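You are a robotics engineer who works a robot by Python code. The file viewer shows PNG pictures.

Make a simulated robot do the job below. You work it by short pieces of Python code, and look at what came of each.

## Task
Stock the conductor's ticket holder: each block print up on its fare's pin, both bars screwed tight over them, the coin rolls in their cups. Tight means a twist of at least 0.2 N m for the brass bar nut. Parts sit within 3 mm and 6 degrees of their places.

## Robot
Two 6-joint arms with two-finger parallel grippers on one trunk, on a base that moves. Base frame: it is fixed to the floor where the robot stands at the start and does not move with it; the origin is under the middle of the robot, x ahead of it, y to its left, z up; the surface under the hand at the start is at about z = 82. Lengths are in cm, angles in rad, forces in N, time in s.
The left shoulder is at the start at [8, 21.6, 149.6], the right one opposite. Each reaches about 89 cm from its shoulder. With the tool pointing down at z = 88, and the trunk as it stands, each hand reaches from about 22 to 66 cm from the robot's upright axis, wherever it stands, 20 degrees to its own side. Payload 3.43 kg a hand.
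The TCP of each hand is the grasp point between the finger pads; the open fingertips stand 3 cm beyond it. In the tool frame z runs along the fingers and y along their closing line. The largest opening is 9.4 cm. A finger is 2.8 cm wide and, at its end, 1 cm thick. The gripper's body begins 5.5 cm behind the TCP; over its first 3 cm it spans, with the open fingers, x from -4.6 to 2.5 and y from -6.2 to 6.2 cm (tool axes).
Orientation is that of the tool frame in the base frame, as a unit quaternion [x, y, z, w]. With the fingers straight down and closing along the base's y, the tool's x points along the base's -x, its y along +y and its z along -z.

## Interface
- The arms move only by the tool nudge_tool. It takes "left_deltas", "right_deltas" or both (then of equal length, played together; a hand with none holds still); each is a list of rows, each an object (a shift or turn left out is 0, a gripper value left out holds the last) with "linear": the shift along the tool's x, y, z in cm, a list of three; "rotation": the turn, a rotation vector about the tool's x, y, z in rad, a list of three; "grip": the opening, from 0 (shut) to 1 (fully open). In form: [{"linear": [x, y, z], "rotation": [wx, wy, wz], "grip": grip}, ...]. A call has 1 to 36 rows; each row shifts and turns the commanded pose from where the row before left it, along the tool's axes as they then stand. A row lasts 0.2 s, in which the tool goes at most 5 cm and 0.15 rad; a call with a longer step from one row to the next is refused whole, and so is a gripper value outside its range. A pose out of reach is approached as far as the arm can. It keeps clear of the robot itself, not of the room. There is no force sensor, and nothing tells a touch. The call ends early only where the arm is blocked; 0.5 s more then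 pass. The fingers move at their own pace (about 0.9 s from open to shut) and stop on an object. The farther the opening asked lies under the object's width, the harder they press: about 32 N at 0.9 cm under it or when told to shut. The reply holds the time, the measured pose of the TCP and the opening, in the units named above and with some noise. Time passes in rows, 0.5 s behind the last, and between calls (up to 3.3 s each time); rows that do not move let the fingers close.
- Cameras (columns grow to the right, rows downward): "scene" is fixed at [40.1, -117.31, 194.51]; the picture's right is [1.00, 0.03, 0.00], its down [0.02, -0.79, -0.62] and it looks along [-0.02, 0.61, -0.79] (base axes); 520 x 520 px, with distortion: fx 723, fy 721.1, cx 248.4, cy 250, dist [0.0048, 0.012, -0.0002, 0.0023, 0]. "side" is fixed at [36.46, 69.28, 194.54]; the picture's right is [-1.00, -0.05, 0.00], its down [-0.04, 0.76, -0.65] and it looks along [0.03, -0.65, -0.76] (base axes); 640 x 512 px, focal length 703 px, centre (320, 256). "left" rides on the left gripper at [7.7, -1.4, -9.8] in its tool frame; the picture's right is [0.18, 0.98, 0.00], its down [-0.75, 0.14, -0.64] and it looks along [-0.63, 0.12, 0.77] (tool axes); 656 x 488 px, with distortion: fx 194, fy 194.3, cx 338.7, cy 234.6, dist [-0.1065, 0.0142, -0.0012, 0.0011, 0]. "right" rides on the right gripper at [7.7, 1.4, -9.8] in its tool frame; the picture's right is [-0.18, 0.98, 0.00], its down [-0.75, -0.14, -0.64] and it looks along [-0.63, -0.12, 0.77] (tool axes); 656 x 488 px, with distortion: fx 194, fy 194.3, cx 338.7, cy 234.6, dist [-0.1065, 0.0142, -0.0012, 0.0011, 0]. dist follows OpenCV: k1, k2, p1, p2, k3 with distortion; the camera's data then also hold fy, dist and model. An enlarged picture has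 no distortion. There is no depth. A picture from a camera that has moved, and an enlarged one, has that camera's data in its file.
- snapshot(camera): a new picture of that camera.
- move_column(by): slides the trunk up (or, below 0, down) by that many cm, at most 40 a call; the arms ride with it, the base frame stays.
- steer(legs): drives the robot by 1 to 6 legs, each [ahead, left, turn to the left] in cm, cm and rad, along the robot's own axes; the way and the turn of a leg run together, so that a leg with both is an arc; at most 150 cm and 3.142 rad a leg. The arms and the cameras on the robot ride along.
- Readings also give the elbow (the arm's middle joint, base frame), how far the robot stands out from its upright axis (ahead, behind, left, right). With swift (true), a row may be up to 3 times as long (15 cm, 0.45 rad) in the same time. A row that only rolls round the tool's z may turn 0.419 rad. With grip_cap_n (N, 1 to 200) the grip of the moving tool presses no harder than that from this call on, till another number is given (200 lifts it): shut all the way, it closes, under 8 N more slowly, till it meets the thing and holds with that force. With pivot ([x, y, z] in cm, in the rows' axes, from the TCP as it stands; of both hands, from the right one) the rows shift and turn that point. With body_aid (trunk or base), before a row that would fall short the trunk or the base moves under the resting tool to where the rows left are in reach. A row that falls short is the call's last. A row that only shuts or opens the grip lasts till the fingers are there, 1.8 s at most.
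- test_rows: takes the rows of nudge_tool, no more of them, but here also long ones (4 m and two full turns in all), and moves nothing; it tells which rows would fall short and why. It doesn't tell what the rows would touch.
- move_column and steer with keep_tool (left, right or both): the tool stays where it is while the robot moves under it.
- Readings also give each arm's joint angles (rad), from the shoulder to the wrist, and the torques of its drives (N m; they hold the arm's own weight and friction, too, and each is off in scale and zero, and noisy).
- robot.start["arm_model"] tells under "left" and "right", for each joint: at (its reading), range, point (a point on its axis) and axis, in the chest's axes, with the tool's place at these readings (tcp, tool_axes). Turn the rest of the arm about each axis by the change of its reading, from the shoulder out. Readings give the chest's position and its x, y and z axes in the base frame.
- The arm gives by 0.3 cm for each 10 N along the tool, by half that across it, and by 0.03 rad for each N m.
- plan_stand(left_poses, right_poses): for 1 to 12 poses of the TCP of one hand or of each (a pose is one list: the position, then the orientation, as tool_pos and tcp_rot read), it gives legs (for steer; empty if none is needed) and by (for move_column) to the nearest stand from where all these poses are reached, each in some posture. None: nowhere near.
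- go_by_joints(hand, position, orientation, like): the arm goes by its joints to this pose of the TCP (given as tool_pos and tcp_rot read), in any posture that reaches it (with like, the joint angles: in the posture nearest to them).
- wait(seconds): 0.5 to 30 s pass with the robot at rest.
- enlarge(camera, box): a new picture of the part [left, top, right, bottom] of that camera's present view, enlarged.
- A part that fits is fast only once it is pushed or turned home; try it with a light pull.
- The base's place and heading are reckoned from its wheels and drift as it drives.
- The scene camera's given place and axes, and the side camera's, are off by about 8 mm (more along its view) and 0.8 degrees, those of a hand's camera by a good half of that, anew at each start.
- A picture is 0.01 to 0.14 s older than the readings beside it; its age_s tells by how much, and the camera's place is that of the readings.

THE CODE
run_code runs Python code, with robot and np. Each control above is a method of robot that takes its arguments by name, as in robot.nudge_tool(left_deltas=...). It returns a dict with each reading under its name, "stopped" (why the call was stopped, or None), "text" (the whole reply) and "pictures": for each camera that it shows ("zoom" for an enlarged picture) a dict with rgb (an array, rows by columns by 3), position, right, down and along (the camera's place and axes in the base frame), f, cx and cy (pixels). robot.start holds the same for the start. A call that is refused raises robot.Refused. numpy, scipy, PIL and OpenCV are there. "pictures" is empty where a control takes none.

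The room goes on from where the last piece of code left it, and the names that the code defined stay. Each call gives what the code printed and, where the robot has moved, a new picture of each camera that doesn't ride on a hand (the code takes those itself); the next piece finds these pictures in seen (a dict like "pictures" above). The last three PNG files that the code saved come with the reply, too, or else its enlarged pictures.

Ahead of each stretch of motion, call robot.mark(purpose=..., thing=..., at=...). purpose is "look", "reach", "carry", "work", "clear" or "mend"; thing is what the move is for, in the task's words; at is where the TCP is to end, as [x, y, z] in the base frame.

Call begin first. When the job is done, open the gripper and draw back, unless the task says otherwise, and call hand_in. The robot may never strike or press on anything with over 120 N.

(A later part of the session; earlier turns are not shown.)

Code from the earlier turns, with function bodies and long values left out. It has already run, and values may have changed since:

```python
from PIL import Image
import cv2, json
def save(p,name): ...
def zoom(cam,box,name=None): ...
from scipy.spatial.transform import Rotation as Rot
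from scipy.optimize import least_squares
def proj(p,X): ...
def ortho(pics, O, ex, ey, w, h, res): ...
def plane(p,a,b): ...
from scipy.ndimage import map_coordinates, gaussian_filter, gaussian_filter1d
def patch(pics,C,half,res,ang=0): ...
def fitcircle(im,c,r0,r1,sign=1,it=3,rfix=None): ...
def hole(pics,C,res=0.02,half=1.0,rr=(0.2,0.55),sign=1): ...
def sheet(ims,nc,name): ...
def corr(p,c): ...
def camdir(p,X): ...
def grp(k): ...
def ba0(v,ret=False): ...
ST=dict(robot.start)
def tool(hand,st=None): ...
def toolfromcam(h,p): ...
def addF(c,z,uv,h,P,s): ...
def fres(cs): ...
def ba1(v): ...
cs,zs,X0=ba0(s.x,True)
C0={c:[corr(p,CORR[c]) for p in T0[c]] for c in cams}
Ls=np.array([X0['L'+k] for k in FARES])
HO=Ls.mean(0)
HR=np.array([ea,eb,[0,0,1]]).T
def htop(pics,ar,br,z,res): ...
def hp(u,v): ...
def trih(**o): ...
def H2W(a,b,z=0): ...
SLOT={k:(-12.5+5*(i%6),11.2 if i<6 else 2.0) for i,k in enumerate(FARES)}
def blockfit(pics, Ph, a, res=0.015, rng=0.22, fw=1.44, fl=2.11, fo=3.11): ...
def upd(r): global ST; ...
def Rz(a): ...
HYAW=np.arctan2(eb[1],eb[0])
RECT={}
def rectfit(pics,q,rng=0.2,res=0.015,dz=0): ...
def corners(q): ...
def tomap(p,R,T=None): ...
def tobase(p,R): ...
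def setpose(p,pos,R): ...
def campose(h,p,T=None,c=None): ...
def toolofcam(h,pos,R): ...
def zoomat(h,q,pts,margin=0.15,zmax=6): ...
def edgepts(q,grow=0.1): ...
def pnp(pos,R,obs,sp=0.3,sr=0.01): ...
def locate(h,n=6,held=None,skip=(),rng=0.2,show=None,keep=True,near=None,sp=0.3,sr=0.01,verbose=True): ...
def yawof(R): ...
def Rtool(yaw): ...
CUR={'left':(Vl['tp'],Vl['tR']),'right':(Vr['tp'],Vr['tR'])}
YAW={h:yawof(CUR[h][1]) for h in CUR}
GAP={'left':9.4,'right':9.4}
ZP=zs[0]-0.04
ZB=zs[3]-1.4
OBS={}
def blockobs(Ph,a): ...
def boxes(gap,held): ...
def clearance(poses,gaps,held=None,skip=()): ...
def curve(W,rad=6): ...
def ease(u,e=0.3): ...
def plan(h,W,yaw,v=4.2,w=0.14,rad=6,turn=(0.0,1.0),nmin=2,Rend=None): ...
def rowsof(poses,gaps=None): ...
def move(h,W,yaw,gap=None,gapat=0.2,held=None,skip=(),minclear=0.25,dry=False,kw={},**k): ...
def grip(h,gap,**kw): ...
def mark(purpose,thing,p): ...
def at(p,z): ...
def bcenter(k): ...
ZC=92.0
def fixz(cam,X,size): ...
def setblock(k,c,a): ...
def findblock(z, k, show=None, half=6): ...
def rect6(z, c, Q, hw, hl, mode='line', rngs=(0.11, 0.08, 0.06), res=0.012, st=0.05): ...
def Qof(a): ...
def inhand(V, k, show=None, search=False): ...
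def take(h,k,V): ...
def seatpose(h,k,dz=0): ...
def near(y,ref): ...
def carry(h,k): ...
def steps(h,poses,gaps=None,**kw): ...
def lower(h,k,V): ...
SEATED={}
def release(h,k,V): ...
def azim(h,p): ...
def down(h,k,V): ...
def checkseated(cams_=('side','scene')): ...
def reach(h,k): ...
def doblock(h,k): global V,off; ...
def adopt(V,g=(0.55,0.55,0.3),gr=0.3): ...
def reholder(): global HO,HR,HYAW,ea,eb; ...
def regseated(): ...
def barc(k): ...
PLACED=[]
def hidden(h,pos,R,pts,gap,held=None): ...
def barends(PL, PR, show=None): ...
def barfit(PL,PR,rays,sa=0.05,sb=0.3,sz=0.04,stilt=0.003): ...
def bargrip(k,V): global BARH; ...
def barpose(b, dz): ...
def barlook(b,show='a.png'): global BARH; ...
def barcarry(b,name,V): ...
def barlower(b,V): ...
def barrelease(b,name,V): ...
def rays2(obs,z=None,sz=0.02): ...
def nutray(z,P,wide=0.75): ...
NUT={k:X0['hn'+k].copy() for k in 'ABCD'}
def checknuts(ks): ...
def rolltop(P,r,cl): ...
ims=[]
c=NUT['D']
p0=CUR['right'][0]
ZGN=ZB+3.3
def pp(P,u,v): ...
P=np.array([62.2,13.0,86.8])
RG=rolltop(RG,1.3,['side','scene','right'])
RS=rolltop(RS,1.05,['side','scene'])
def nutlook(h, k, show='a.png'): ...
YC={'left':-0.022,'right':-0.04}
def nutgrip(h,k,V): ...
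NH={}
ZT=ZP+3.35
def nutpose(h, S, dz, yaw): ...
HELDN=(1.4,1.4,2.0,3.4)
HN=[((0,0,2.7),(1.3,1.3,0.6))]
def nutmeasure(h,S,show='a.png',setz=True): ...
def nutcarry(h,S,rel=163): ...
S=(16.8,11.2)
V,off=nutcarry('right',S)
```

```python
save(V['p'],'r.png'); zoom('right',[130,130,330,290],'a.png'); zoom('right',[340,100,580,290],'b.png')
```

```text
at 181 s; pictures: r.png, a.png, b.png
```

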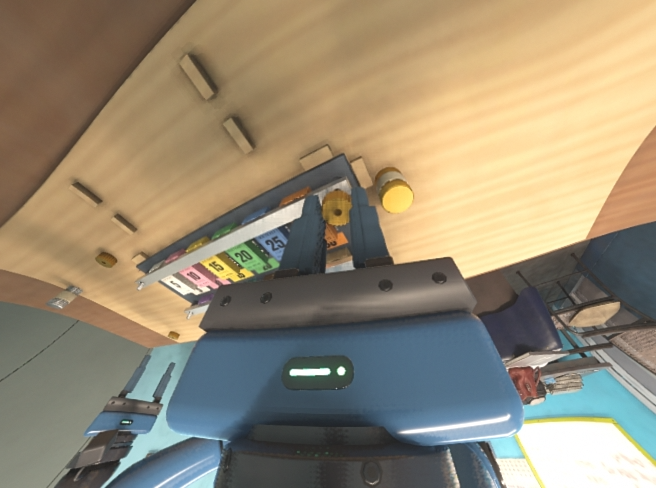

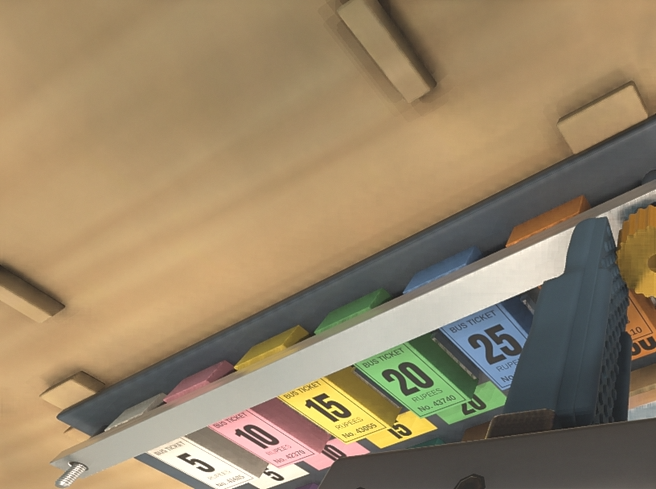

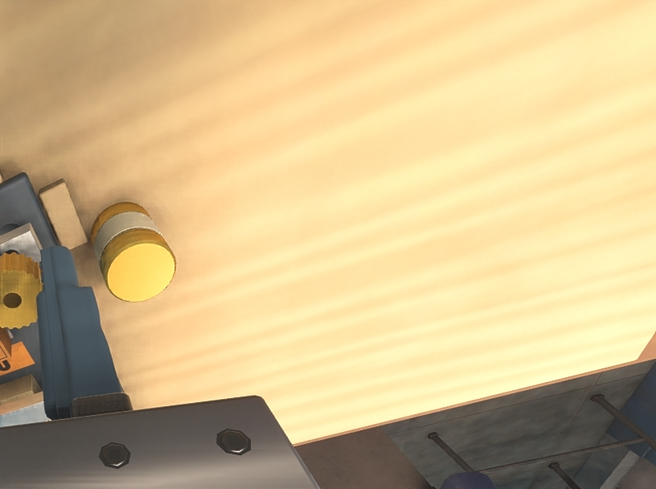

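```python
def hidpts(h,pos,R,pts,gap,held=None):
    pt,Rt=toolofcam(h,pos,R); c=(pos-pt)@Rt; P=(pts-pt)@Rt
    Q=c+np.linspace(0,1,110)[:,None,None]*(P-c); x,y,z=Q[...,0],np.abs(Q[...,1]),Q[...,2]; g=gap/2
    m=(np.abs(x)<1.5)&(y>g-0.25)&(y<g+np.where(z>1.1,1.1,np.where(z>-3,2.0,2.6)))&(z<3.15)
    m|=(x<2.7)&(z<-5.2)&(y<6.5)
    if held: m|=(np.abs(x)<held[0])&(y<held[1])&(z>held[2])&(z<held[3])
    m=m.any(0)
    Q=((pos+np.linspace(0.6,0.996,130)[:,None,None]*(pts-pos))-at(HO,ZP))@HR
    for c,hs in [((SLOT[k][0],SLOT[k][1]-2.2,0.7),(1.7,3.3,0.7)) for k in SEATED]+[(c,np.array(hs)+[.1,.1,0]) for c,hs in PLACED]: m|=(np.abs(Q-c)<hs).all(-1).any(0)
    return m
def locate2(h,n=7,held=None,show=None,sp=0.12,sr=0.003,extra=True,verbose=True):
    p=robot.snapshot(camera=h)['pictures'][h]; pos0,R0=campose(h,p); gap=ST[h+'_finger_gap']; pt,Rt=toolofcam(h,pos0,R0); q0=setpose(p,pos0,R0); C=[]
    for k,q in RECT.items():
        P=corners(q); X=[]; N=[]
        for i in range(4):
            a,b=P[i],P[(i+1)%4]; L=np.linalg.norm(b-a); t=np.arange(0.2,L-0.19,0.12); u=(b-a)/L
            X+=list(a+t[:,None]*u); N+=[np.cross(u,[0,0,1])]*len(t)
        X=np.array(X); N=np.array(N); uv=proj(q0,X); d=(X-pos0); dn=d/np.linalg.norm(d,axis=1,keepdims=True)
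        ok=(uv.min(1)>8)&(uv[:,0]<648)&(uv[:,1]<480)&(dn@R0[:,2]>0.45)&(dn[:,2]<-0.45)
        if ok.sum()<12: continue
        ok&=~hidpts(h,pos0,R0,X+0.2*N,gap,held)&~hidpts(h,pos0,R0,X-0.2*N,gap,held)
        if ok.sum()>=12: C.append((np.linalg.norm(X[ok].mean(0)-pt),k,X[ok],N[ok]))
    C.sort(key=lambda c:c[0]); Z=[]
    for _,k,X,N in C[:n]:
        z=zoomat(h,q0,np.r_[X+.45*N,X-.45*N],0.05); z=z or zoomat(h,q0,X,0.15)
        if z is not None: Z.append((k,X,N,z,gaussian_filter(z['rgb'].astype(float),(0.8,0.8,0))))
    pos,R=pos0,R0; v=np.zeros(6); sd=None; e=np.zeros(1)
    for it,rng in enumerate((0.26,0.12,0.07,0.06) if Z else ()):
        XX=[];NN=[];DD=[]
        for k,X,N,z,f in Z:
            zz=setpose(z,pos,R); rs=np.arange(-rng,rng+1e-6,0.006); Q=X[:,None]+rs[None,:,None]*N[:,None]; uv=proj(zz,Q)
            pr=np.stack([map_coordinates(f[...,j],[uv[...,1],uv[...,0]],order=1,mode='nearest') for j in range(3)],-1)
            g=np.linalg.norm(gaussian_filter1d(pr,2,axis=1,order=1),axis=2) if RECT[k]['mode']=='edge' else gaussian_filter1d(pr.sum(2),4.5,axis=1,order=2,mode='nearest')
            i=g.argmax(1); ok=(i>0)&(i<len(rs)-1); Y=Q[np.arange(len(X)),i][ok]
            XX.append(X[ok]); NN.append(N[ok]); DD.append((Y-pos)@R)
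        XX,NN,DD=map(np.concatenate,(XX,NN,DD))
        def F(v,sg):
            pp_=pos0+v[:3]; d=DD@(R0@Rot.from_rotvec(v[3:]).as_matrix()).T; Y=pp_+d*((XX[:,2]-pp_[2])/d[:,2])[:,None]
            return np.r_[((Y-XX)*NN).sum(1)/sg,v[:3]/sp,v[3:]/sr]
        sg=0.04 if it==0 else 0.02; s=least_squares(F,v,args=(sg,),loss='cauchy',f_scale=0.6 if it else 1); v=s.x
        pos,R=pos0+v[:3],R0@Rot.from_rotvec(v[3:]).as_matrix(); e=s.fun[:-6]*sg
        Cv=np.linalg.inv(s.jac.T@s.jac); J=np.c_[np.eye(3),np.cross(R0.T,pt+Rt@[0,0,2.5]-pos0).T]; sd=np.sqrt(np.diag(J@Cv@J.T))
    if show and Z:
        ims=[]
        for k,X,N,z,f in Z:
            im=z['rgb'].copy()
            for u in proj(setpose(z,pos,R),X): cv2.circle(im,(int(u[0]*16),int(u[1]*16)),24,(255,0,0),-1,cv2.LINE_AA,4)
            ims.append(cv2.resize(im,None,fx=.6,fy=.6,interpolation=cv2.INTER_AREA))
        sheet(ims,4,show)
    t1,Rt1=toolofcam(h,pos,R)
    V=dict(h=h,p=p,obs=[],pos=pos,R=R,tp=t1,tR=Rt1,used=[z[0] for z in Z],tp0=pt,tR0=Rt,sd=sd)
    if verbose: print(h,V['used'],'n',len(e),'inliers',round((np.abs(e)<0.02).mean(),2),'sd',sd,'tool',t1,'yaw',round(np.degrees(yawof(Rt1)),2),'tilt',np.degrees(Rt1[:2,2]),'seen-reported',t1-pt,np.degrees(Rot.from_matrix(Rt1@Rt.T).as_rotvec()))
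    return V
def nutmeasure(h,S,show='a.png'):
    V=locate2(h,7,held=HELDN,show=show); P=V['tp']+V['tR']@NH[h]
    z=setpose(zoomat(h,setpose(V['p'],V['pos'],V['R']),P+np.array([[-2,-2,0],[2,2,0],[2,-2,0],[-2,2,0]])),V['pos'],V['R']); save(z,'b.png')
    o=[]
    for nm,zz,sg in[('hand',z,0.012 if len(V['used'])>=2 else 0.06),('side',fixz('side',P,6),0.02),('scene',fixz('scene',P,6),0.02)]:
        X,ok,R_,e,im=nutray(zz,P); ok=ok and np.linalg.norm(X-P)<0.35; print(nm,((X-at(H2W(*S),P[2]))@HR)[:2] if ok else '-',round(R_,3),end=' | ')
        if ok: o.append((zz['position'],X,sg))
    X=rays2(o,P[2],0.05) if o else P
    off=(X-at(H2W(*S),ZT+1.2))@HR; print('\nnut - stud',off,'in tool',V['tR'].T@(X-V['tp']),'torques',ST[h+'_joint torques'])
    if len(V['used'])>=2: NH[h]=V['tR'].T@(X-V['tp'])
    else: V['tp']=X-V['tR']@NH[h]
    return V,off
V,off=nutmeasure('right',S)
z=setpose(zoom('right',[350,150,460,232]),V['pos'],V['R']); im,back=patch([z],RG,1.8,0.012,0); cc,R_,e=fitcircle(im,(150,150),1.15/.012,1.5/.012,0); print('roll check',back(cc)-RG,R_*.012)
```

```text
right ['L30', 'S25', 'S20', 'S15', 'S10'] n 229 inliers 1.0 sd [0.018 0.009 0.014] tool [ 41.822 -43.393  91.047] yaw 149.71 tilt [-0.177  0.01 ] seen-reported [ 0.132 -0.131  0.07 ] [-0.03  -0.043 -0.001]
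hand [ 0.037 -0.007] 0.334 | side - 0.375 | scene - 0.351 | 
nut - stud [ 0.037 -0.007  0.63 ] in tool [ 0.091 -0.011  2.082] torques [-0.85, 13.13, 1.21, 7.79, -0.15, 0.12, 0.06]
roll check [-0.018 -0.002  0.   ] 1.2959452034645043
at 181 s; pictures: a.png, b.png
```

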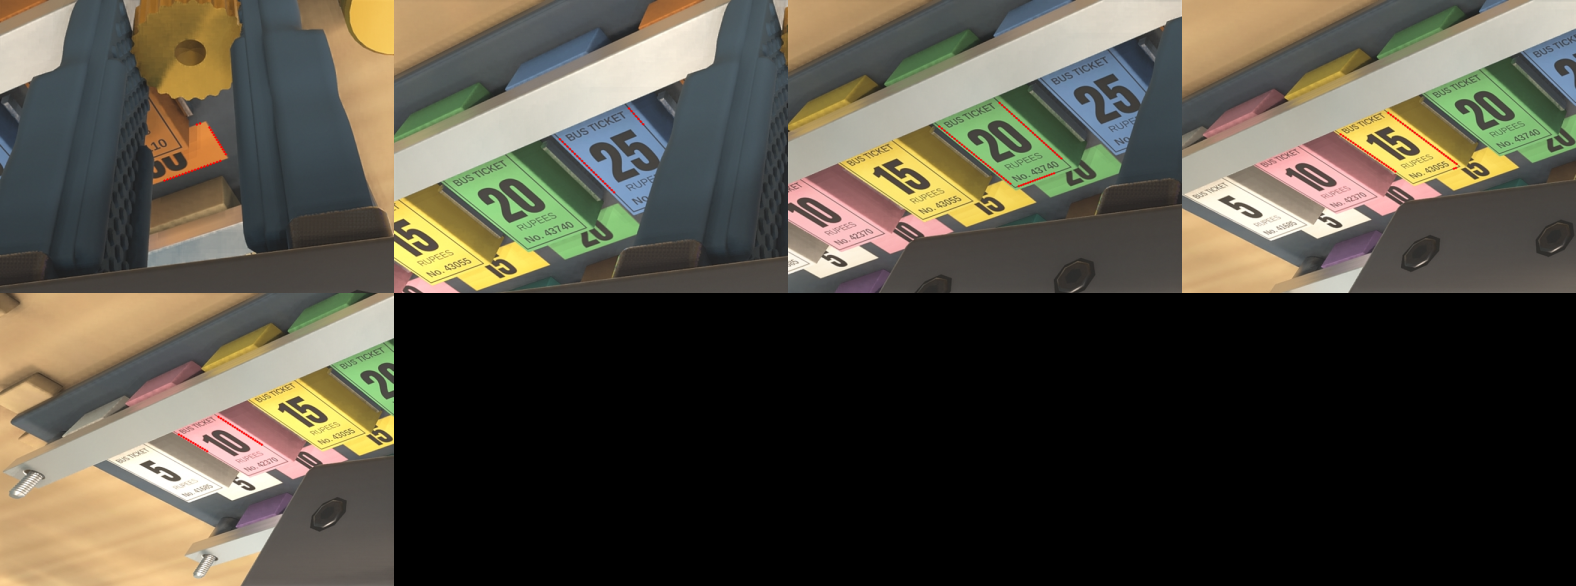

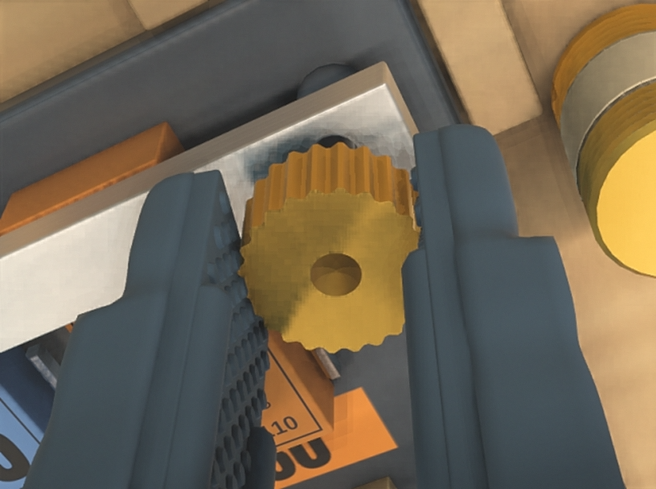

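```python
h='right'; adopt(V,g=(0.55,0.55,0.6),gr=0.3); y=YAW[h]
steps(h,[nutpose(h,S,d,y) for d in(0.35,0.1,-0.15,-0.4)])
V,off=nutmeasure(h,S); print('aim - seen z',CUR[h][0][2]-V['tp'][2])
sheet([fixz(c,at(H2W(*S),87),6)['rgb'] for c in('side','scene')],2,'c.png')
```

```text
right ['S30', 'L30', 'S25', 'S20', 'S15'] n 153 inliers 1.0 sd [0.02  0.022 0.031] tool [ 41.896 -43.424  90.054] yaw 149.58 tilt [ 0.045 -0.218] seen-reported [ 0.049 -0.125  0.068] [-0.187 -0.136 -0.085]
hand [0.059 0.088] 0.333 | side - 0.406 | scene - 0.362 | 
nut - stud [ 0.059  0.088 -0.362] in tool [ 0.099 -0.007  2.082] torques [-1.71, 10.76, 0.96, 7.0, 0.41, -0.51, -0.03]
aim - seen z -0.03741237507072981
at 182 s; pictures: scene, side, a.png, b.png, c.png
```

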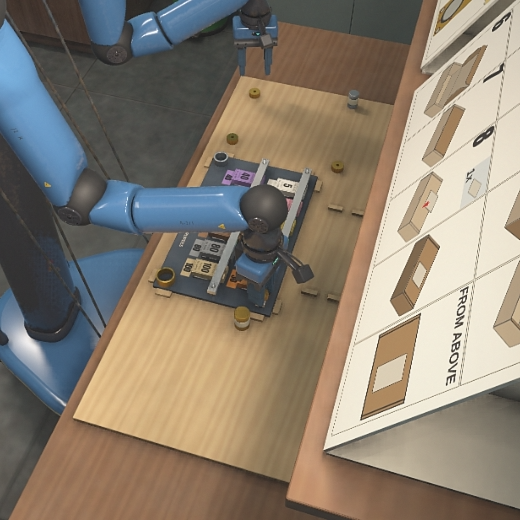

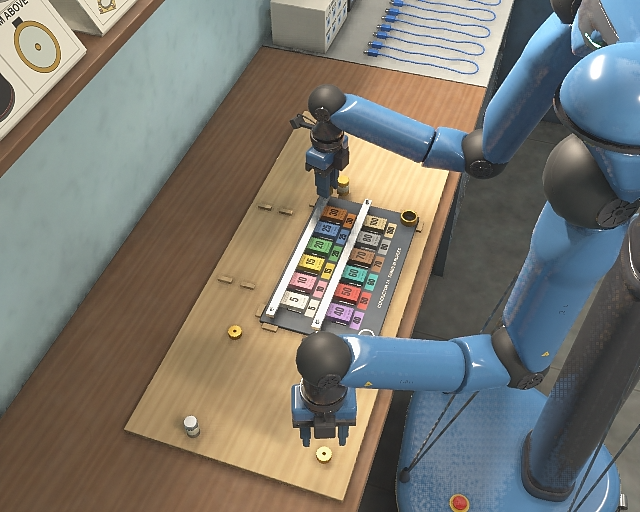

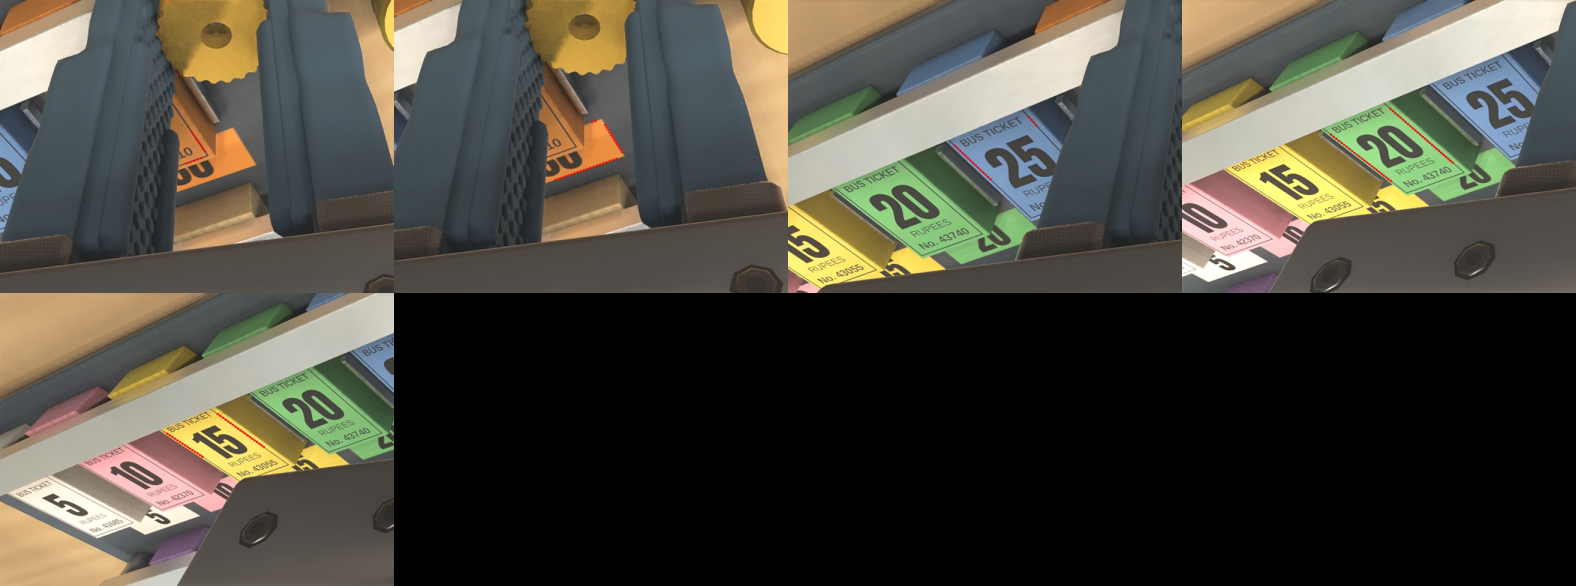

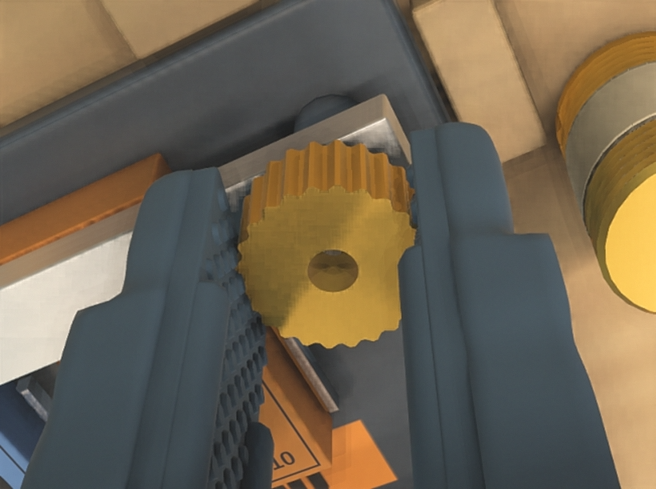

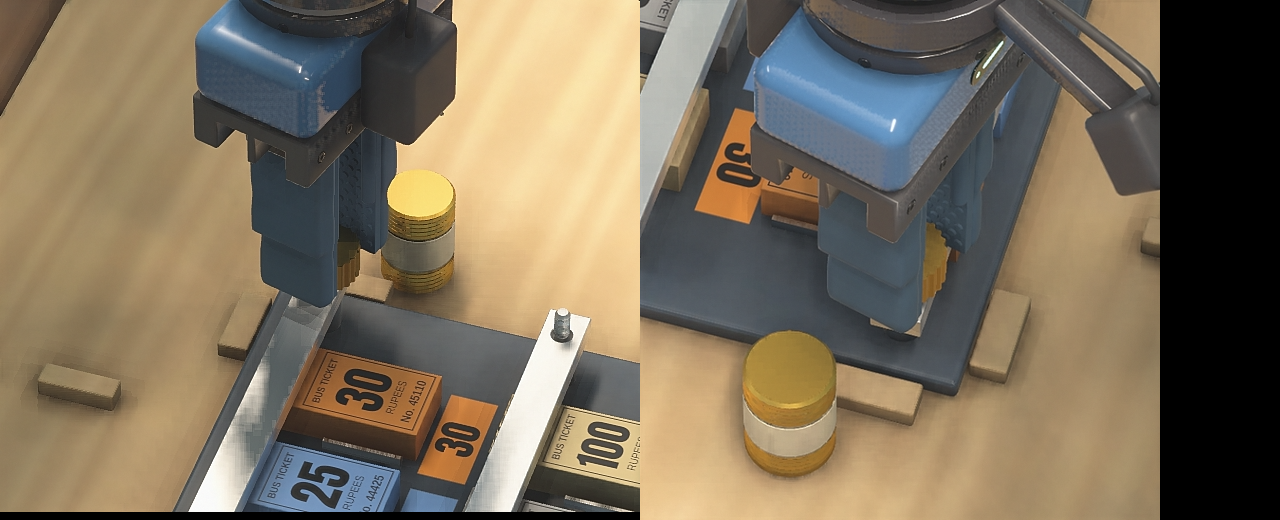

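```python
adopt(V,g=(0.8,0.8,0.0),gr=0.3); y=YAW[h]
steps(h,[nutpose(h,S,d,y) for d in(-0.45,-0.62)])
V,off=nutmeasure(h,S); print('aim - seen z',CUR[h][0][2]-V['tp'][2])
```

```text
right ['L30', 'S25', 'S20', 'S15'] n 128 inliers 1.0 sd [0.023 0.022 0.03 ] tool [ 41.937 -43.453  89.871] yaw 149.8 tilt [-0.135 -0.136] seen-reported [ 0.122 -0.052  0.173] [ 0.018  0.026 -0.072]
hand [0.071 0.136] 0.333 | side - 0.315 | scene - 0.362 | 
nut - stud [ 0.071  0.136 -0.546] in tool [ 0.105 -0.012  2.082] torques [-1.33, 10.81, 0.53, 6.73, 0.31, -0.27, -0.07]
aim - seen z -0.07396408231861074
at 183 s; pictures: scene, side, a.png, b.png
```

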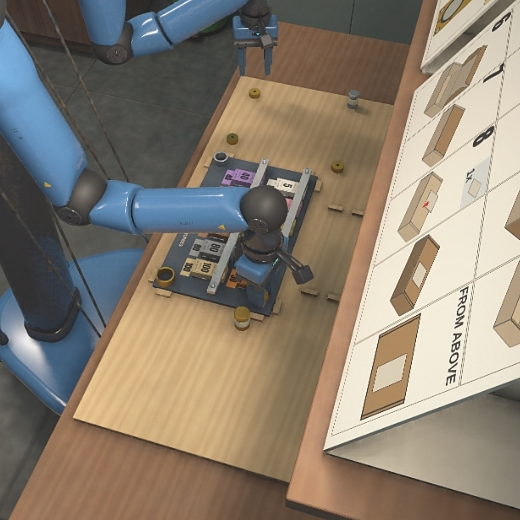

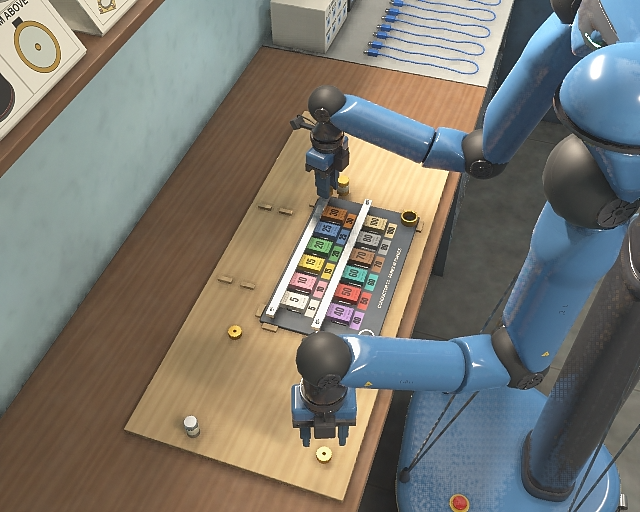

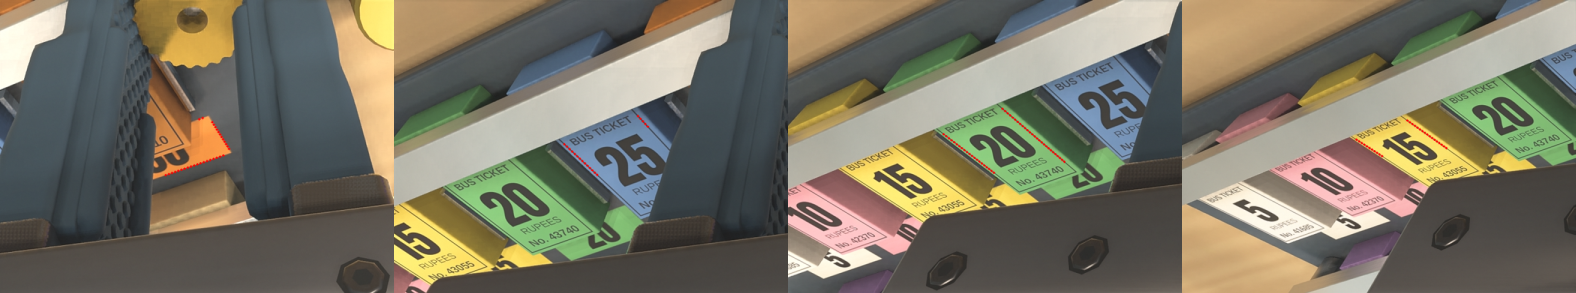

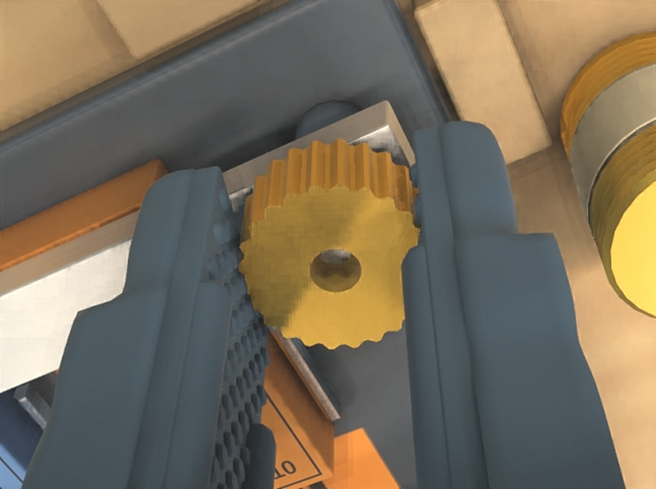

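```python
z=setpose(zoom('right',[350,150,460,232]),V['pos'],V['R']); im,back=patch([z],RG,1.8,0.012,0); cc,R_,e=fitcircle(im,(150,150),1.15/.012,1.5/.012,0); print('roll check',(back(cc)-RG)@HR,R_*.012)
reholder(); regseated()
P=at(H2W(*S),87); ims=[]
for cam in('side','scene'):
    z=fixz(cam,P,6); d=P-z['position']; d[2]=0; d/=np.linalg.norm(d); ex=np.cross(d,[0,0,1])
    im=ortho([z],at(P,90)-ex*3.5,ex,[0,0,-1],560,560,0.0125)
    for zz in(ZP+2.2,ZT,ZT+1.2+off[2]): v=int((90-zz)/.0125); cv2.line(im,(250,v),(310,v),(255,0,0),1)
    ims.append(im)
sheet(ims,2,'a.png'); print(tomap(*tool('right'))[0],CUR['right'][0])
```

```text
roll check [0.033 0.096 0.   ] 1.298396560452826
holder 14 shift [-0.031 -0.046  0.   ] -0.103 rms 0.0067
10 1 [-0.04  0.09] -0.12 cams differ 0.0 | 15 1 [0.07 0.08] 0.1 cams differ 0.0 | 20 1 [0.07 0.  ] 0.06 cams differ 0.0 | 60 1 [0.01 0.08] -0.08 cams differ 0.0 | 100 1 [0.02 0.04] 0.66 cams differ 0.0 | 30 1 [ 0.03 -0.05] 0.11 cams differ 0.0 | 25 1 [ 0.01 -0.05] 0.21 cams differ 0.0 | 80 1 [0.08 0.06] -0.04 cams differ 0.0 | 70 1 [ 0.01 -0.02] 0.03 cams differ 0.0 | 50 1 [ 0.04 -0.03] 0.07 cams differ 0.0 | 40 2 [-0.07 -0.07] -0.1 cams differ 0.003 | 5 2 [-0.09 -0.07] 0.2 cams differ 0.005 | 
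[ 41.705 -43.258  89.95 ] [ 41.829 -43.352  89.797]
at 183 s; pictures: a.png
```

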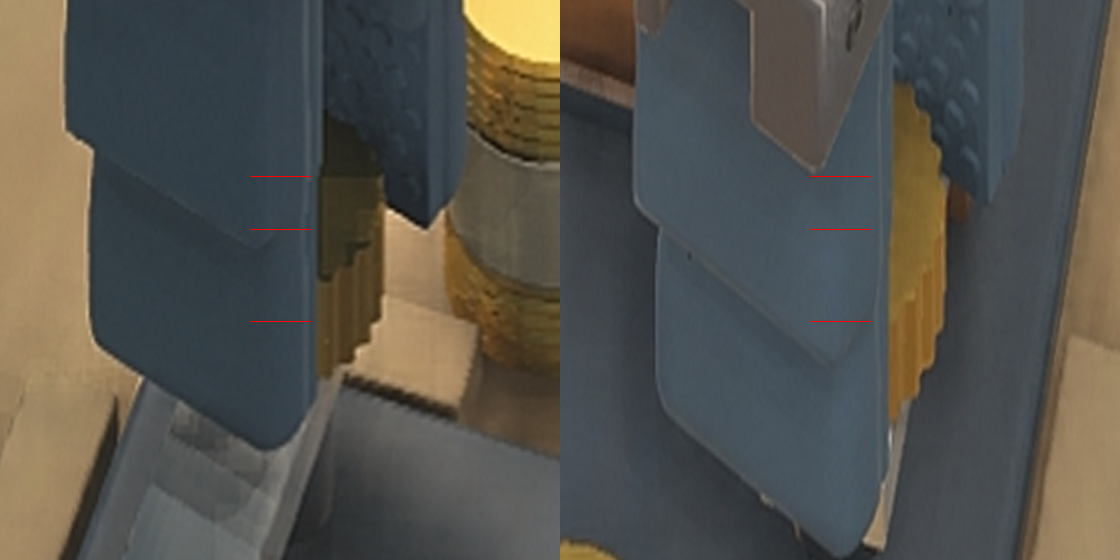

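```python
HO0=Ls.mean(0); a0=(Ls[5]-Ls[0]+Ls[11]-Ls[6]); HR0=Qof(np.arctan2(a0[1],a0[0])+np.pi/2)
ims=[]
for Sx,cl in[((16.8,11.2),['right','side']),((16.8,2),['right','side','scene']),((-16.8,11.2),['left','side','scene']),((-16.8,2),['left','side'])]:
    for c in cl:
        P=at(HO0+HR0@[*Sx,0],ZT); im,back=patch(C0[c],P,0.8,0.008,HYAW); cv2.circle(im,(100,100),int(.19/.008),(255,0,0),1); ims.append(im)
sheet(ims,5,'a.png')
def knurl(z,P,arcs=None):
    res=0.008; im,back=patch([z] if isinstance(z,dict) else z,P,1.7,res,0); n=im.shape[0]//2; f=gaussian_filter(im.astype(float),(1.2,1.2,0))
    th=np.linspace(0,2*np.pi,480,endpoint=False); rs=np.arange(1.05,1.48,0.004)/res
    pr=np.stack([map_coordinates(f[...,j],[n+np.sin(th)[:,None]*rs,n+np.cos(th)[:,None]*rs],order=1) for j in range(3)],-1)
    g=np.linalg.norm(np.gradient(pr,axis=1),axis=2); rr=rs[g.argmax(1)]; Pp=np.c_[np.cos(th)*rr,np.sin(th)*rr]*res
    def F(v):
        d=Pp-v[:2]; t=np.arctan2(d[:,1],d[:,0]); return np.linalg.norm(d,axis=1)-v[2]-v[3]*np.cos(24*t)-v[4]*np.sin(24*t)
    s=least_squares(F,[0,0,1.25,0,0],loss='cauchy',f_scale=0.012)
    for p_ in Pp[np.abs(s.fun)<0.02]: cv2.circle(im,(int(n+p_[0]/res),int(n+p_[1]/res)),1,(255,0,0),-1)
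    return back(n+s.x[:2]/res),s.x[2],np.hypot(*s.x[3:]),(np.abs(s.fun)<0.02).mean(),im
ims=[]
for c,k in[('right','D'),('left','B'),('left','A')]:
    X,r0,A,fr,im=knurl(C0[c],X0['hn'+k]); print(c,k,X-X0['hn'+k],r0,A,fr); ims.append(im)
P=V['tp']+V['tR']@NH[h]; z=setpose(zoomat(h,setpose(V['p'],V['pos'],V['R']),P+np.array([[-2,-2,0],[2,2,0],[2,-2,0],[-2,2,0]])),V['pos'],V['R'])
X,r0,A,fr,im=knurl(z,P); print('hand',V['tR'].T@(X-V['tp']),r0,A,fr); ims.append(im); sheet(ims,4,'b.png')
```

```text
right D [0.001 0.001 0.   ] 1.2663077175734283 0.04177143301039422 0.9854166666666667
left B [-0.002  0.004  0.   ] 1.2614276332066445 0.041422987074410285 0.875
left A [ 0. -0.  0.] 1.2625878081598945 0.04223318820482766 0.9958333333333333
hand [ 0.105 -0.011  2.082] 1.2409627750808054 0.04270766459637182 0.6708333333333333
at 183 s; pictures: a.png, b.png
```

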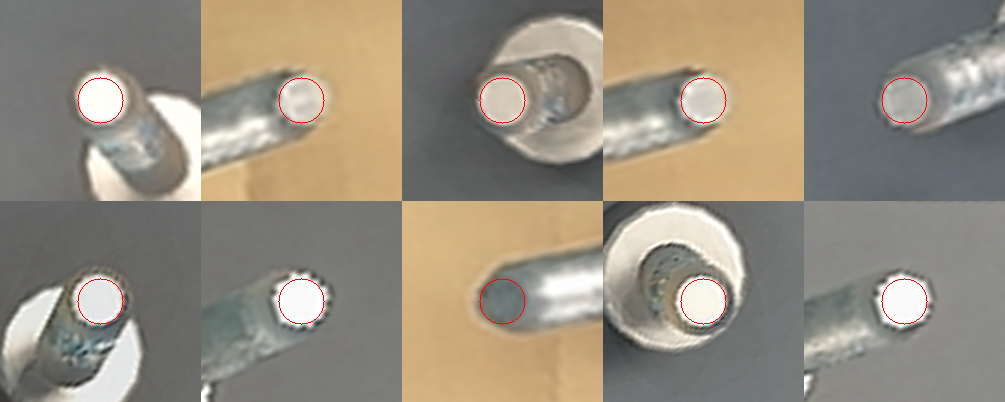

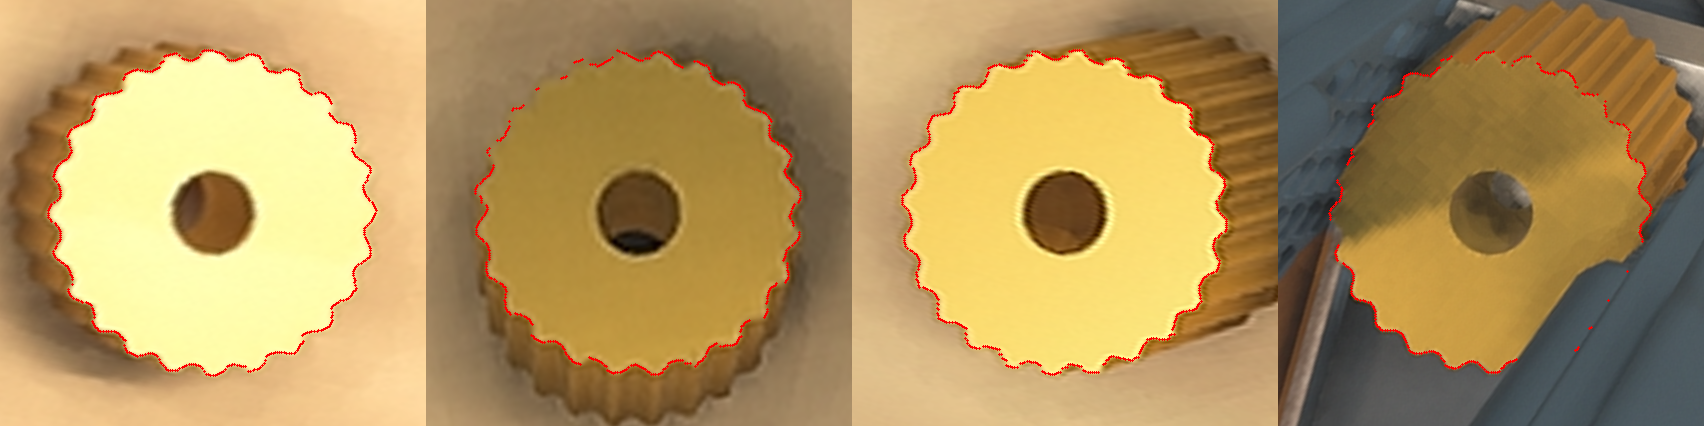

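```python
RK=1.262
def nut3d(V,P,show='b.png'):
    h=V['h']; z=setpose(zoomat(h,setpose(V['p'],V['pos'],V['R']),P+np.array([[-2,-2,0],[2,2,0],[2,-2,0],[-2,2,0]])),V['pos'],V['R'])
    X,ok,R_,e,im=nutray(z,P)
    if not ok or np.linalg.norm(X-P)>0.6: X=P
    for i in range(2):
        X,r0,A,fr,im=knurl(z,X); X=V['pos']+(X-V['pos'])*RK/r0
    if show: sheet([z['rgb'],im],2,show)
    return X,fr,im
def nutmeasure(h,S,show='a.png'):
    V=locate2(h,7,held=HELDN,show=show); X,fr,im=nut3d(V,V['tp']+V['tR']@NH[h]); V['nim']=im
    off=(X-at(H2W(*S),ZT+1.2))@HR; NH[h]=V['tR'].T@(X-V['tp'])
    print('nut - stud',off,'in tool',NH[h],'fit',round(fr,2),'aim - seen',(CUR[h][0]-V['tp'])@HR,'torques',ST[h+'_joint torques'],'gap',ST[h+'_finger_gap'])
    return V,off
V,off=nutmeasure(h,S)
p,R=CUR[h]; q=p+HR@[0.02,0.06,0]
steps(h,[(q-[0,0,0.1],R),(q-[0,0,0.22],R)])
V,off=nutmeasure(h,S)
```

```text
right ['L30', 'S25', 'S20', 'S15'] n 125 inliers 1.0 sd [0.024 0.024 0.032] tool [ 41.878 -43.418  89.877] yaw 149.75 tilt [-0.167 -0.159] seen-reported [ 0.063 -0.017  0.179] [-0.005  0.057 -0.125]
nut - stud [ 0.006  0.021 -0.747] in tool [-0.029 -0.039  2.289] fit 0.66 aim - seen [-0.05  -0.066 -0.08 ] torques [-1.33, 10.81, 0.53, 6.73, 0.31, -0.27, -0.07] gap 2.4
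right ['L30', 'S25', 'S20', 'S15'] n 102 inliers 0.86 sd [0.032 0.037 0.044] tool [ 42.082 -43.49   90.091] yaw 149.57 tilt [-0.708 -0.876] seen-reported [ 0.272 -0.098  0.396] [-0.658  0.565 -0.304]
nut - stud [ 0.057  0.218 -0.543] in tool [-0.034 -0.034  2.298] fit 0.68 aim - seen [-0.045 -0.221 -0.514] torques [-2.46, 8.97, 1.26, 4.99, 0.55, 0.14, 0.02] gap 2.4
at 184 s; pictures: scene, side, a.png, b.png
```

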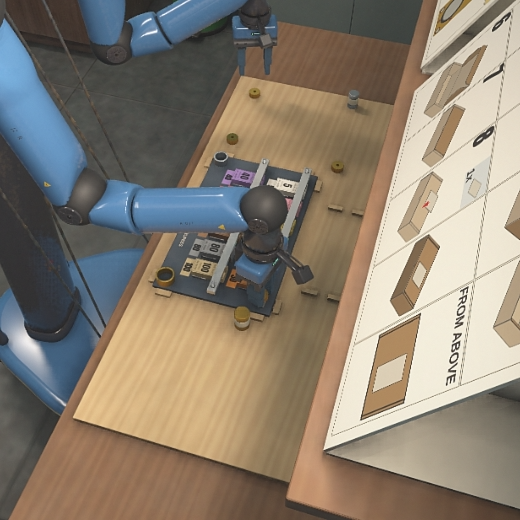

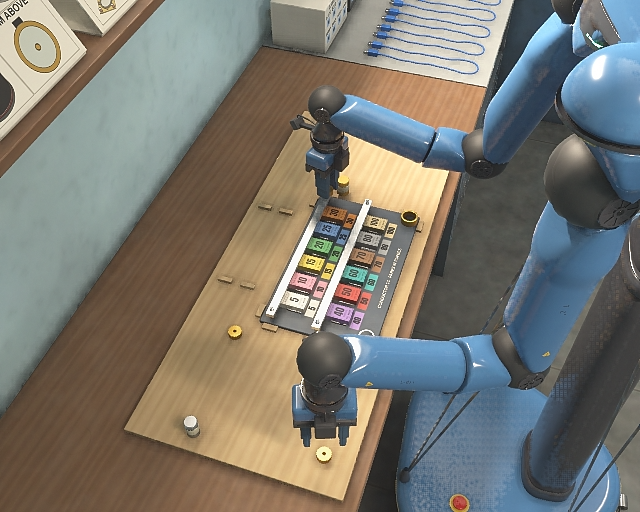

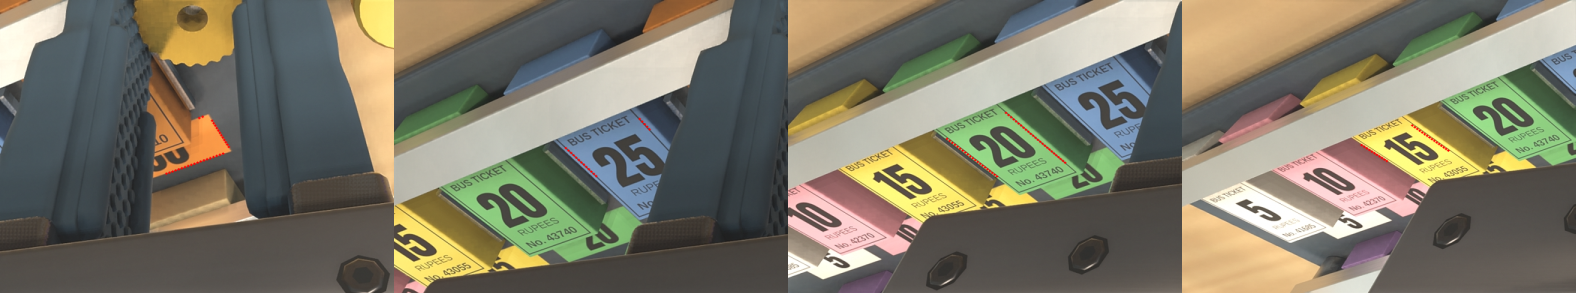

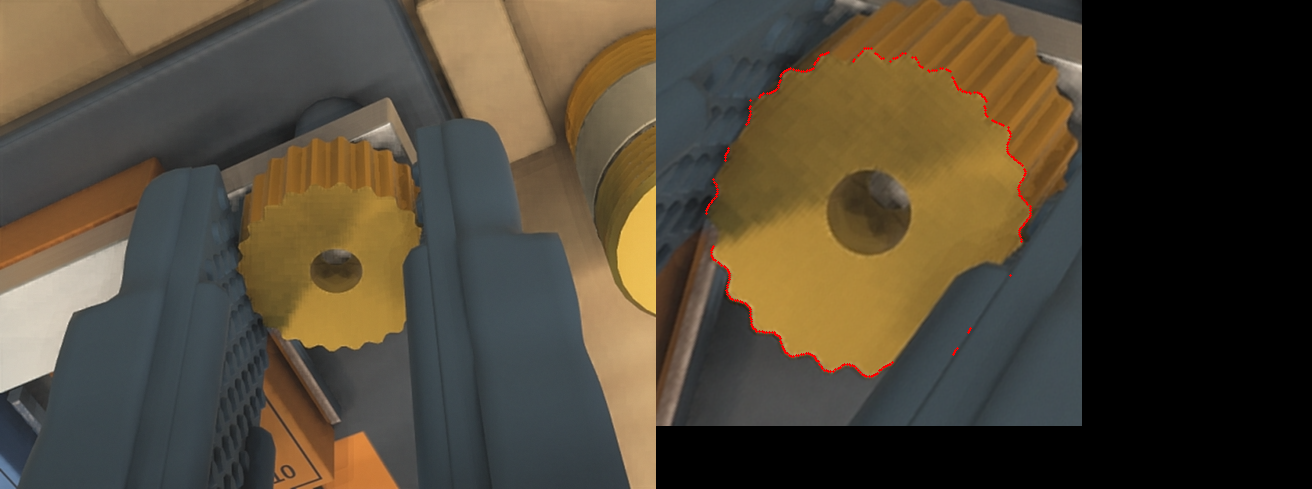

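```python
import inspect
def locate2(h,n=7,held=None,show=None,sp=0.15,sr=0.003,verbose=True):
    p=robot.snapshot(camera=h)['pictures'][h]; pos0,R0=campose(h,p); pos0=pos0+BIAS[h]; gap=ST[h+'_finger_gap']; pt,Rt=toolofcam(h,pos0,R0); q0=setpose(p,pos0,R0); C=[]
    for k,q in RECT.items():
        P=corners(q); X=[]; N=[]
        for i in range(4):
            a,b=P[i],P[(i+1)%4]; L=np.linalg.norm(b-a); t=np.arange(0.2,L-0.19,0.12); u=(b-a)/L
            X+=list(a+t[:,None]*u); N+=[np.cross(u,[0,0,1])]*len(t)
        X=np.array(X); N=np.array(N); uv=proj(q0,X); d=(X-pos0); dn=d/np.linalg.norm(d,axis=1,keepdims=True)
        ok=(uv.min(1)>8)&(uv[:,0]<648)&(uv[:,1]<480)&(dn@R0[:,2]>0.45)&(dn[:,2]<-0.42)
        if ok.sum()<10: continue
        ok&=~hidpts(h,pos0,R0,X+0.15*N,gap,held)&~hidpts(h,pos0,R0,X-0.15*N,gap,held)
        if ok.sum()>=10: C.append((np.linalg.norm(X[ok].mean(0)-pt),k,X[ok],N[ok]))
    C.sort(key=lambda c:c[0]); Z=[]
    for _,k,X,N in C[:n]:
        z=zoomat(h,q0,np.r_[X+.45*N,X-.45*N],0.05); z=z or zoomat(h,q0,X,0.15)
        if z is not None: Z.append((k,X,N,z,gaussian_filter(z['rgb'].astype(float),(0.8,0.8,0))))
    def run(v):
        pos,R=pos0+v[:3],R0@Rot.from_rotvec(v[3:]).as_matrix()
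        for it,rng in enumerate((0.24,0.12,0.07,0.06)):
            XX=[];NN=[];DD=[];tot=0
            for k,X,N,z,f in Z:
                zz=setpose(z,pos,R); rs=np.arange(-rng-.06,rng+.0601,0.006); Q=X[:,None]+rs[None,:,None]*N[:,None]; uv=proj(zz,Q)
                pr=np.stack([map_coordinates(f[...,j],[uv[...,1],uv[...,0]],order=1,mode='nearest') for j in range(3)],-1)
                if RECT[k]['mode']=='edge': g=np.linalg.norm(gaussian_filter1d(pr,2,axis=1,order=1),axis=2)[:,10:-10]
                else:
                    I=gaussian_filter1d(pr.sum(2),2.5,axis=1); g=np.minimum(I[:,:-20],I[:,20:])-I[:,10:-10]
                    g=np.where(g>8,g*0.2+(I[:,:-20]+I[:,20:])/2-I[:,10:-10],0)
                i=g.argmax(1); ok=(i>0)&(i<g.shape[1]-1); Y=Q[np.arange(len(X)),i+10][ok]; tot+=len(X)
                XX.append(X[ok]); NN.append(N[ok]); DD.append((Y-pos)@R)
            XX,NN,DD=map(np.concatenate,(XX,NN,DD))
            def F(v,sg):
                pp_=pos0+v[:3]; d=DD@(R0@Rot.from_rotvec(v[3:]).as_matrix()).T; Y=pp_+d*((XX[:,2]-pp_[2])/d[:,2])[:,None]
                return np.r_[((Y-XX)*NN).sum(1)/sg,v[:3]/sp,v[3:]/sr]
            sg=0.04 if it==0 else 0.02
            s=least_squares(lambda v:np.r_[(lambda r:np.sign(r)*0.7*np.sqrt(np.log1p((r/0.7)**2)))(F(v,sg)[:-6]),v[:3]/sp,v[3:]/sr],v); v=s.x
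            pos,R=pos0+v[:3],R0@Rot.from_rotvec(v[3:]).as_matrix(); e=F(v,sg)[:-6]*sg
        Cv=np.linalg.inv(s.jac.T@s.jac); J=np.c_[np.eye(3),np.cross(R0.T,pt+Rt@[0,0,2.5]-pos0).T]
        return (np.abs(e)<0.02).sum()/tot,pos,R,np.sqrt(np.diag(J@Cv@J.T)),tot
    best=(0,pos0,R0,None,0)
    for d in([(0,0,0),(0,0,.12),(0,0,-.12),(.12,0,0),(-.12,0,0),(0,.12,0),(0,-.12,0)] if Z else []):
        o=run(np.r_[d,0,0,0].astype(float))
        if o[0]>best[0]: best=o
        if best[0]>0.93: break
    fr,pos,R,sd,tot=best
    if show and Z:
        ims=[]
        for k,X,N,z,f in Z:
            im=z['rgb'].copy()
            for u in proj(setpose(z,pos,R),X): cv2.circle(im,(int(u[0]*16),int(u[1]*16)),24,(255,0,0),-1,cv2.LINE_AA,4)
            ims.append(cv2.resize(im,None,fx=.5,fy=.5,interpolation=cv2.INTER_AREA))
        sheet(ims,4,show)
    t1,Rt1=toolofcam(h,pos,R)
    V=dict(h=h,p=p,obs=[],pos=pos,R=R,tp=t1,tR=Rt1,used=[z[0] for z in Z],tp0=pt,tR0=Rt,sd=sd,fr=fr)
    if verbose: print(h,V['used'],'n',tot,'inliers',round(fr,2),'sd',sd,'tool',t1,'yaw',round(np.degrees(yawof(Rt1)),2),'tilt',np.degrees(Rt1[:2,2]),'seen-reported',t1-pt,np.degrees(Rot.from_matrix(Rt1@Rt.T).as_rotvec()))
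    return V
BIAS={'right':np.array([0.03,-0.04,0.08]),'left':np.array([-0.03,0.08,-0.04])}
V,off=nutmeasure(h,S)
def roll(h,ang,first=[],last=[],w=0.41):
    # ang>0: clockwise seen from above
    n=int(np.ceil(abs(ang)/w+0.8)); wt=np.ones(n)
    if n>2: wt[0]=wt[-1]=0.6
    rows=first+[{'rotation':[0,0,float(x)]} for x in ang*wt/wt.sum()]+last
    r=upd(robot.nudge_tool(**{h+'_deltas':rows})); p,R=CUR[h]
    for q in rows: p=p+R@np.array(q.get('linear',[0,0,0])); R=R@Rot.from_rotvec(q.get('rotation',[0,0,0])).as_matrix()
    CUR[h]=(p,R); YAW[h]-=ang
    print('roll',round(ang,2),'q7',ST[h+'_joint angles'][6],'torques',ST[h+'_joint torques'],'gap',ST[h+'_finger_gap'],'t',ST['t'])
    if r['stopped']: print(r['text'])
    return r
mark('work','brass bar nut',CUR[h][0])
r=roll(h,2.9); V,off=nutmeasure(h,S)
```

```text
right ['S30', 'L30', 'S25', 'S20', 'S15', 'S10'] n 161 inliers 0.93 sd [0.017 0.017 0.023] tool [ 41.843 -43.389  89.823] yaw 149.83 tilt [-0.119 -0.107] seen-reported [0.003 0.043 0.048] [ 0.113 -0.021 -0.044]
nut - stud [-0.009 -0.016 -0.792] in tool [-0.025 -0.034  2.28 ] fit 0.68 aim - seen [-0.012  0.036 -0.246] torques [-2.46, 8.97, 1.26, 4.99, 0.55, 0.14, 0.02] gap 2.4
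roll 2.9 q7 0.063 torques [-1.43, 10.56, 0.71, 5.31, 0.73, -0.24, -0.02] gap 2.4 t 185.6
right ['S30', 'L30', 'S25', 'S100', 'L25', 'S20', 'L20'] n 577 inliers 0.96 sd [0.005 0.002 0.011] tool [ 41.838 -43.335  89.816] yaw -16.06 tilt [ 0.181 -0.168] seen-reported [ 0.077  0.008 -0.066] [-0.045  0.098  0.278]
nut - stud [ 0.012  0.006 -0.777] in tool [-0.015 -0.034  2.259] fit 0.52 aim - seen [ 0.039  0.056 -0.239] torques [-1.43, 10.56, 0.71, 5.31, 0.73, -0.24, -0.02] gap 2.4
at 186 s; pictures: scene, side, a.png, b.png
```

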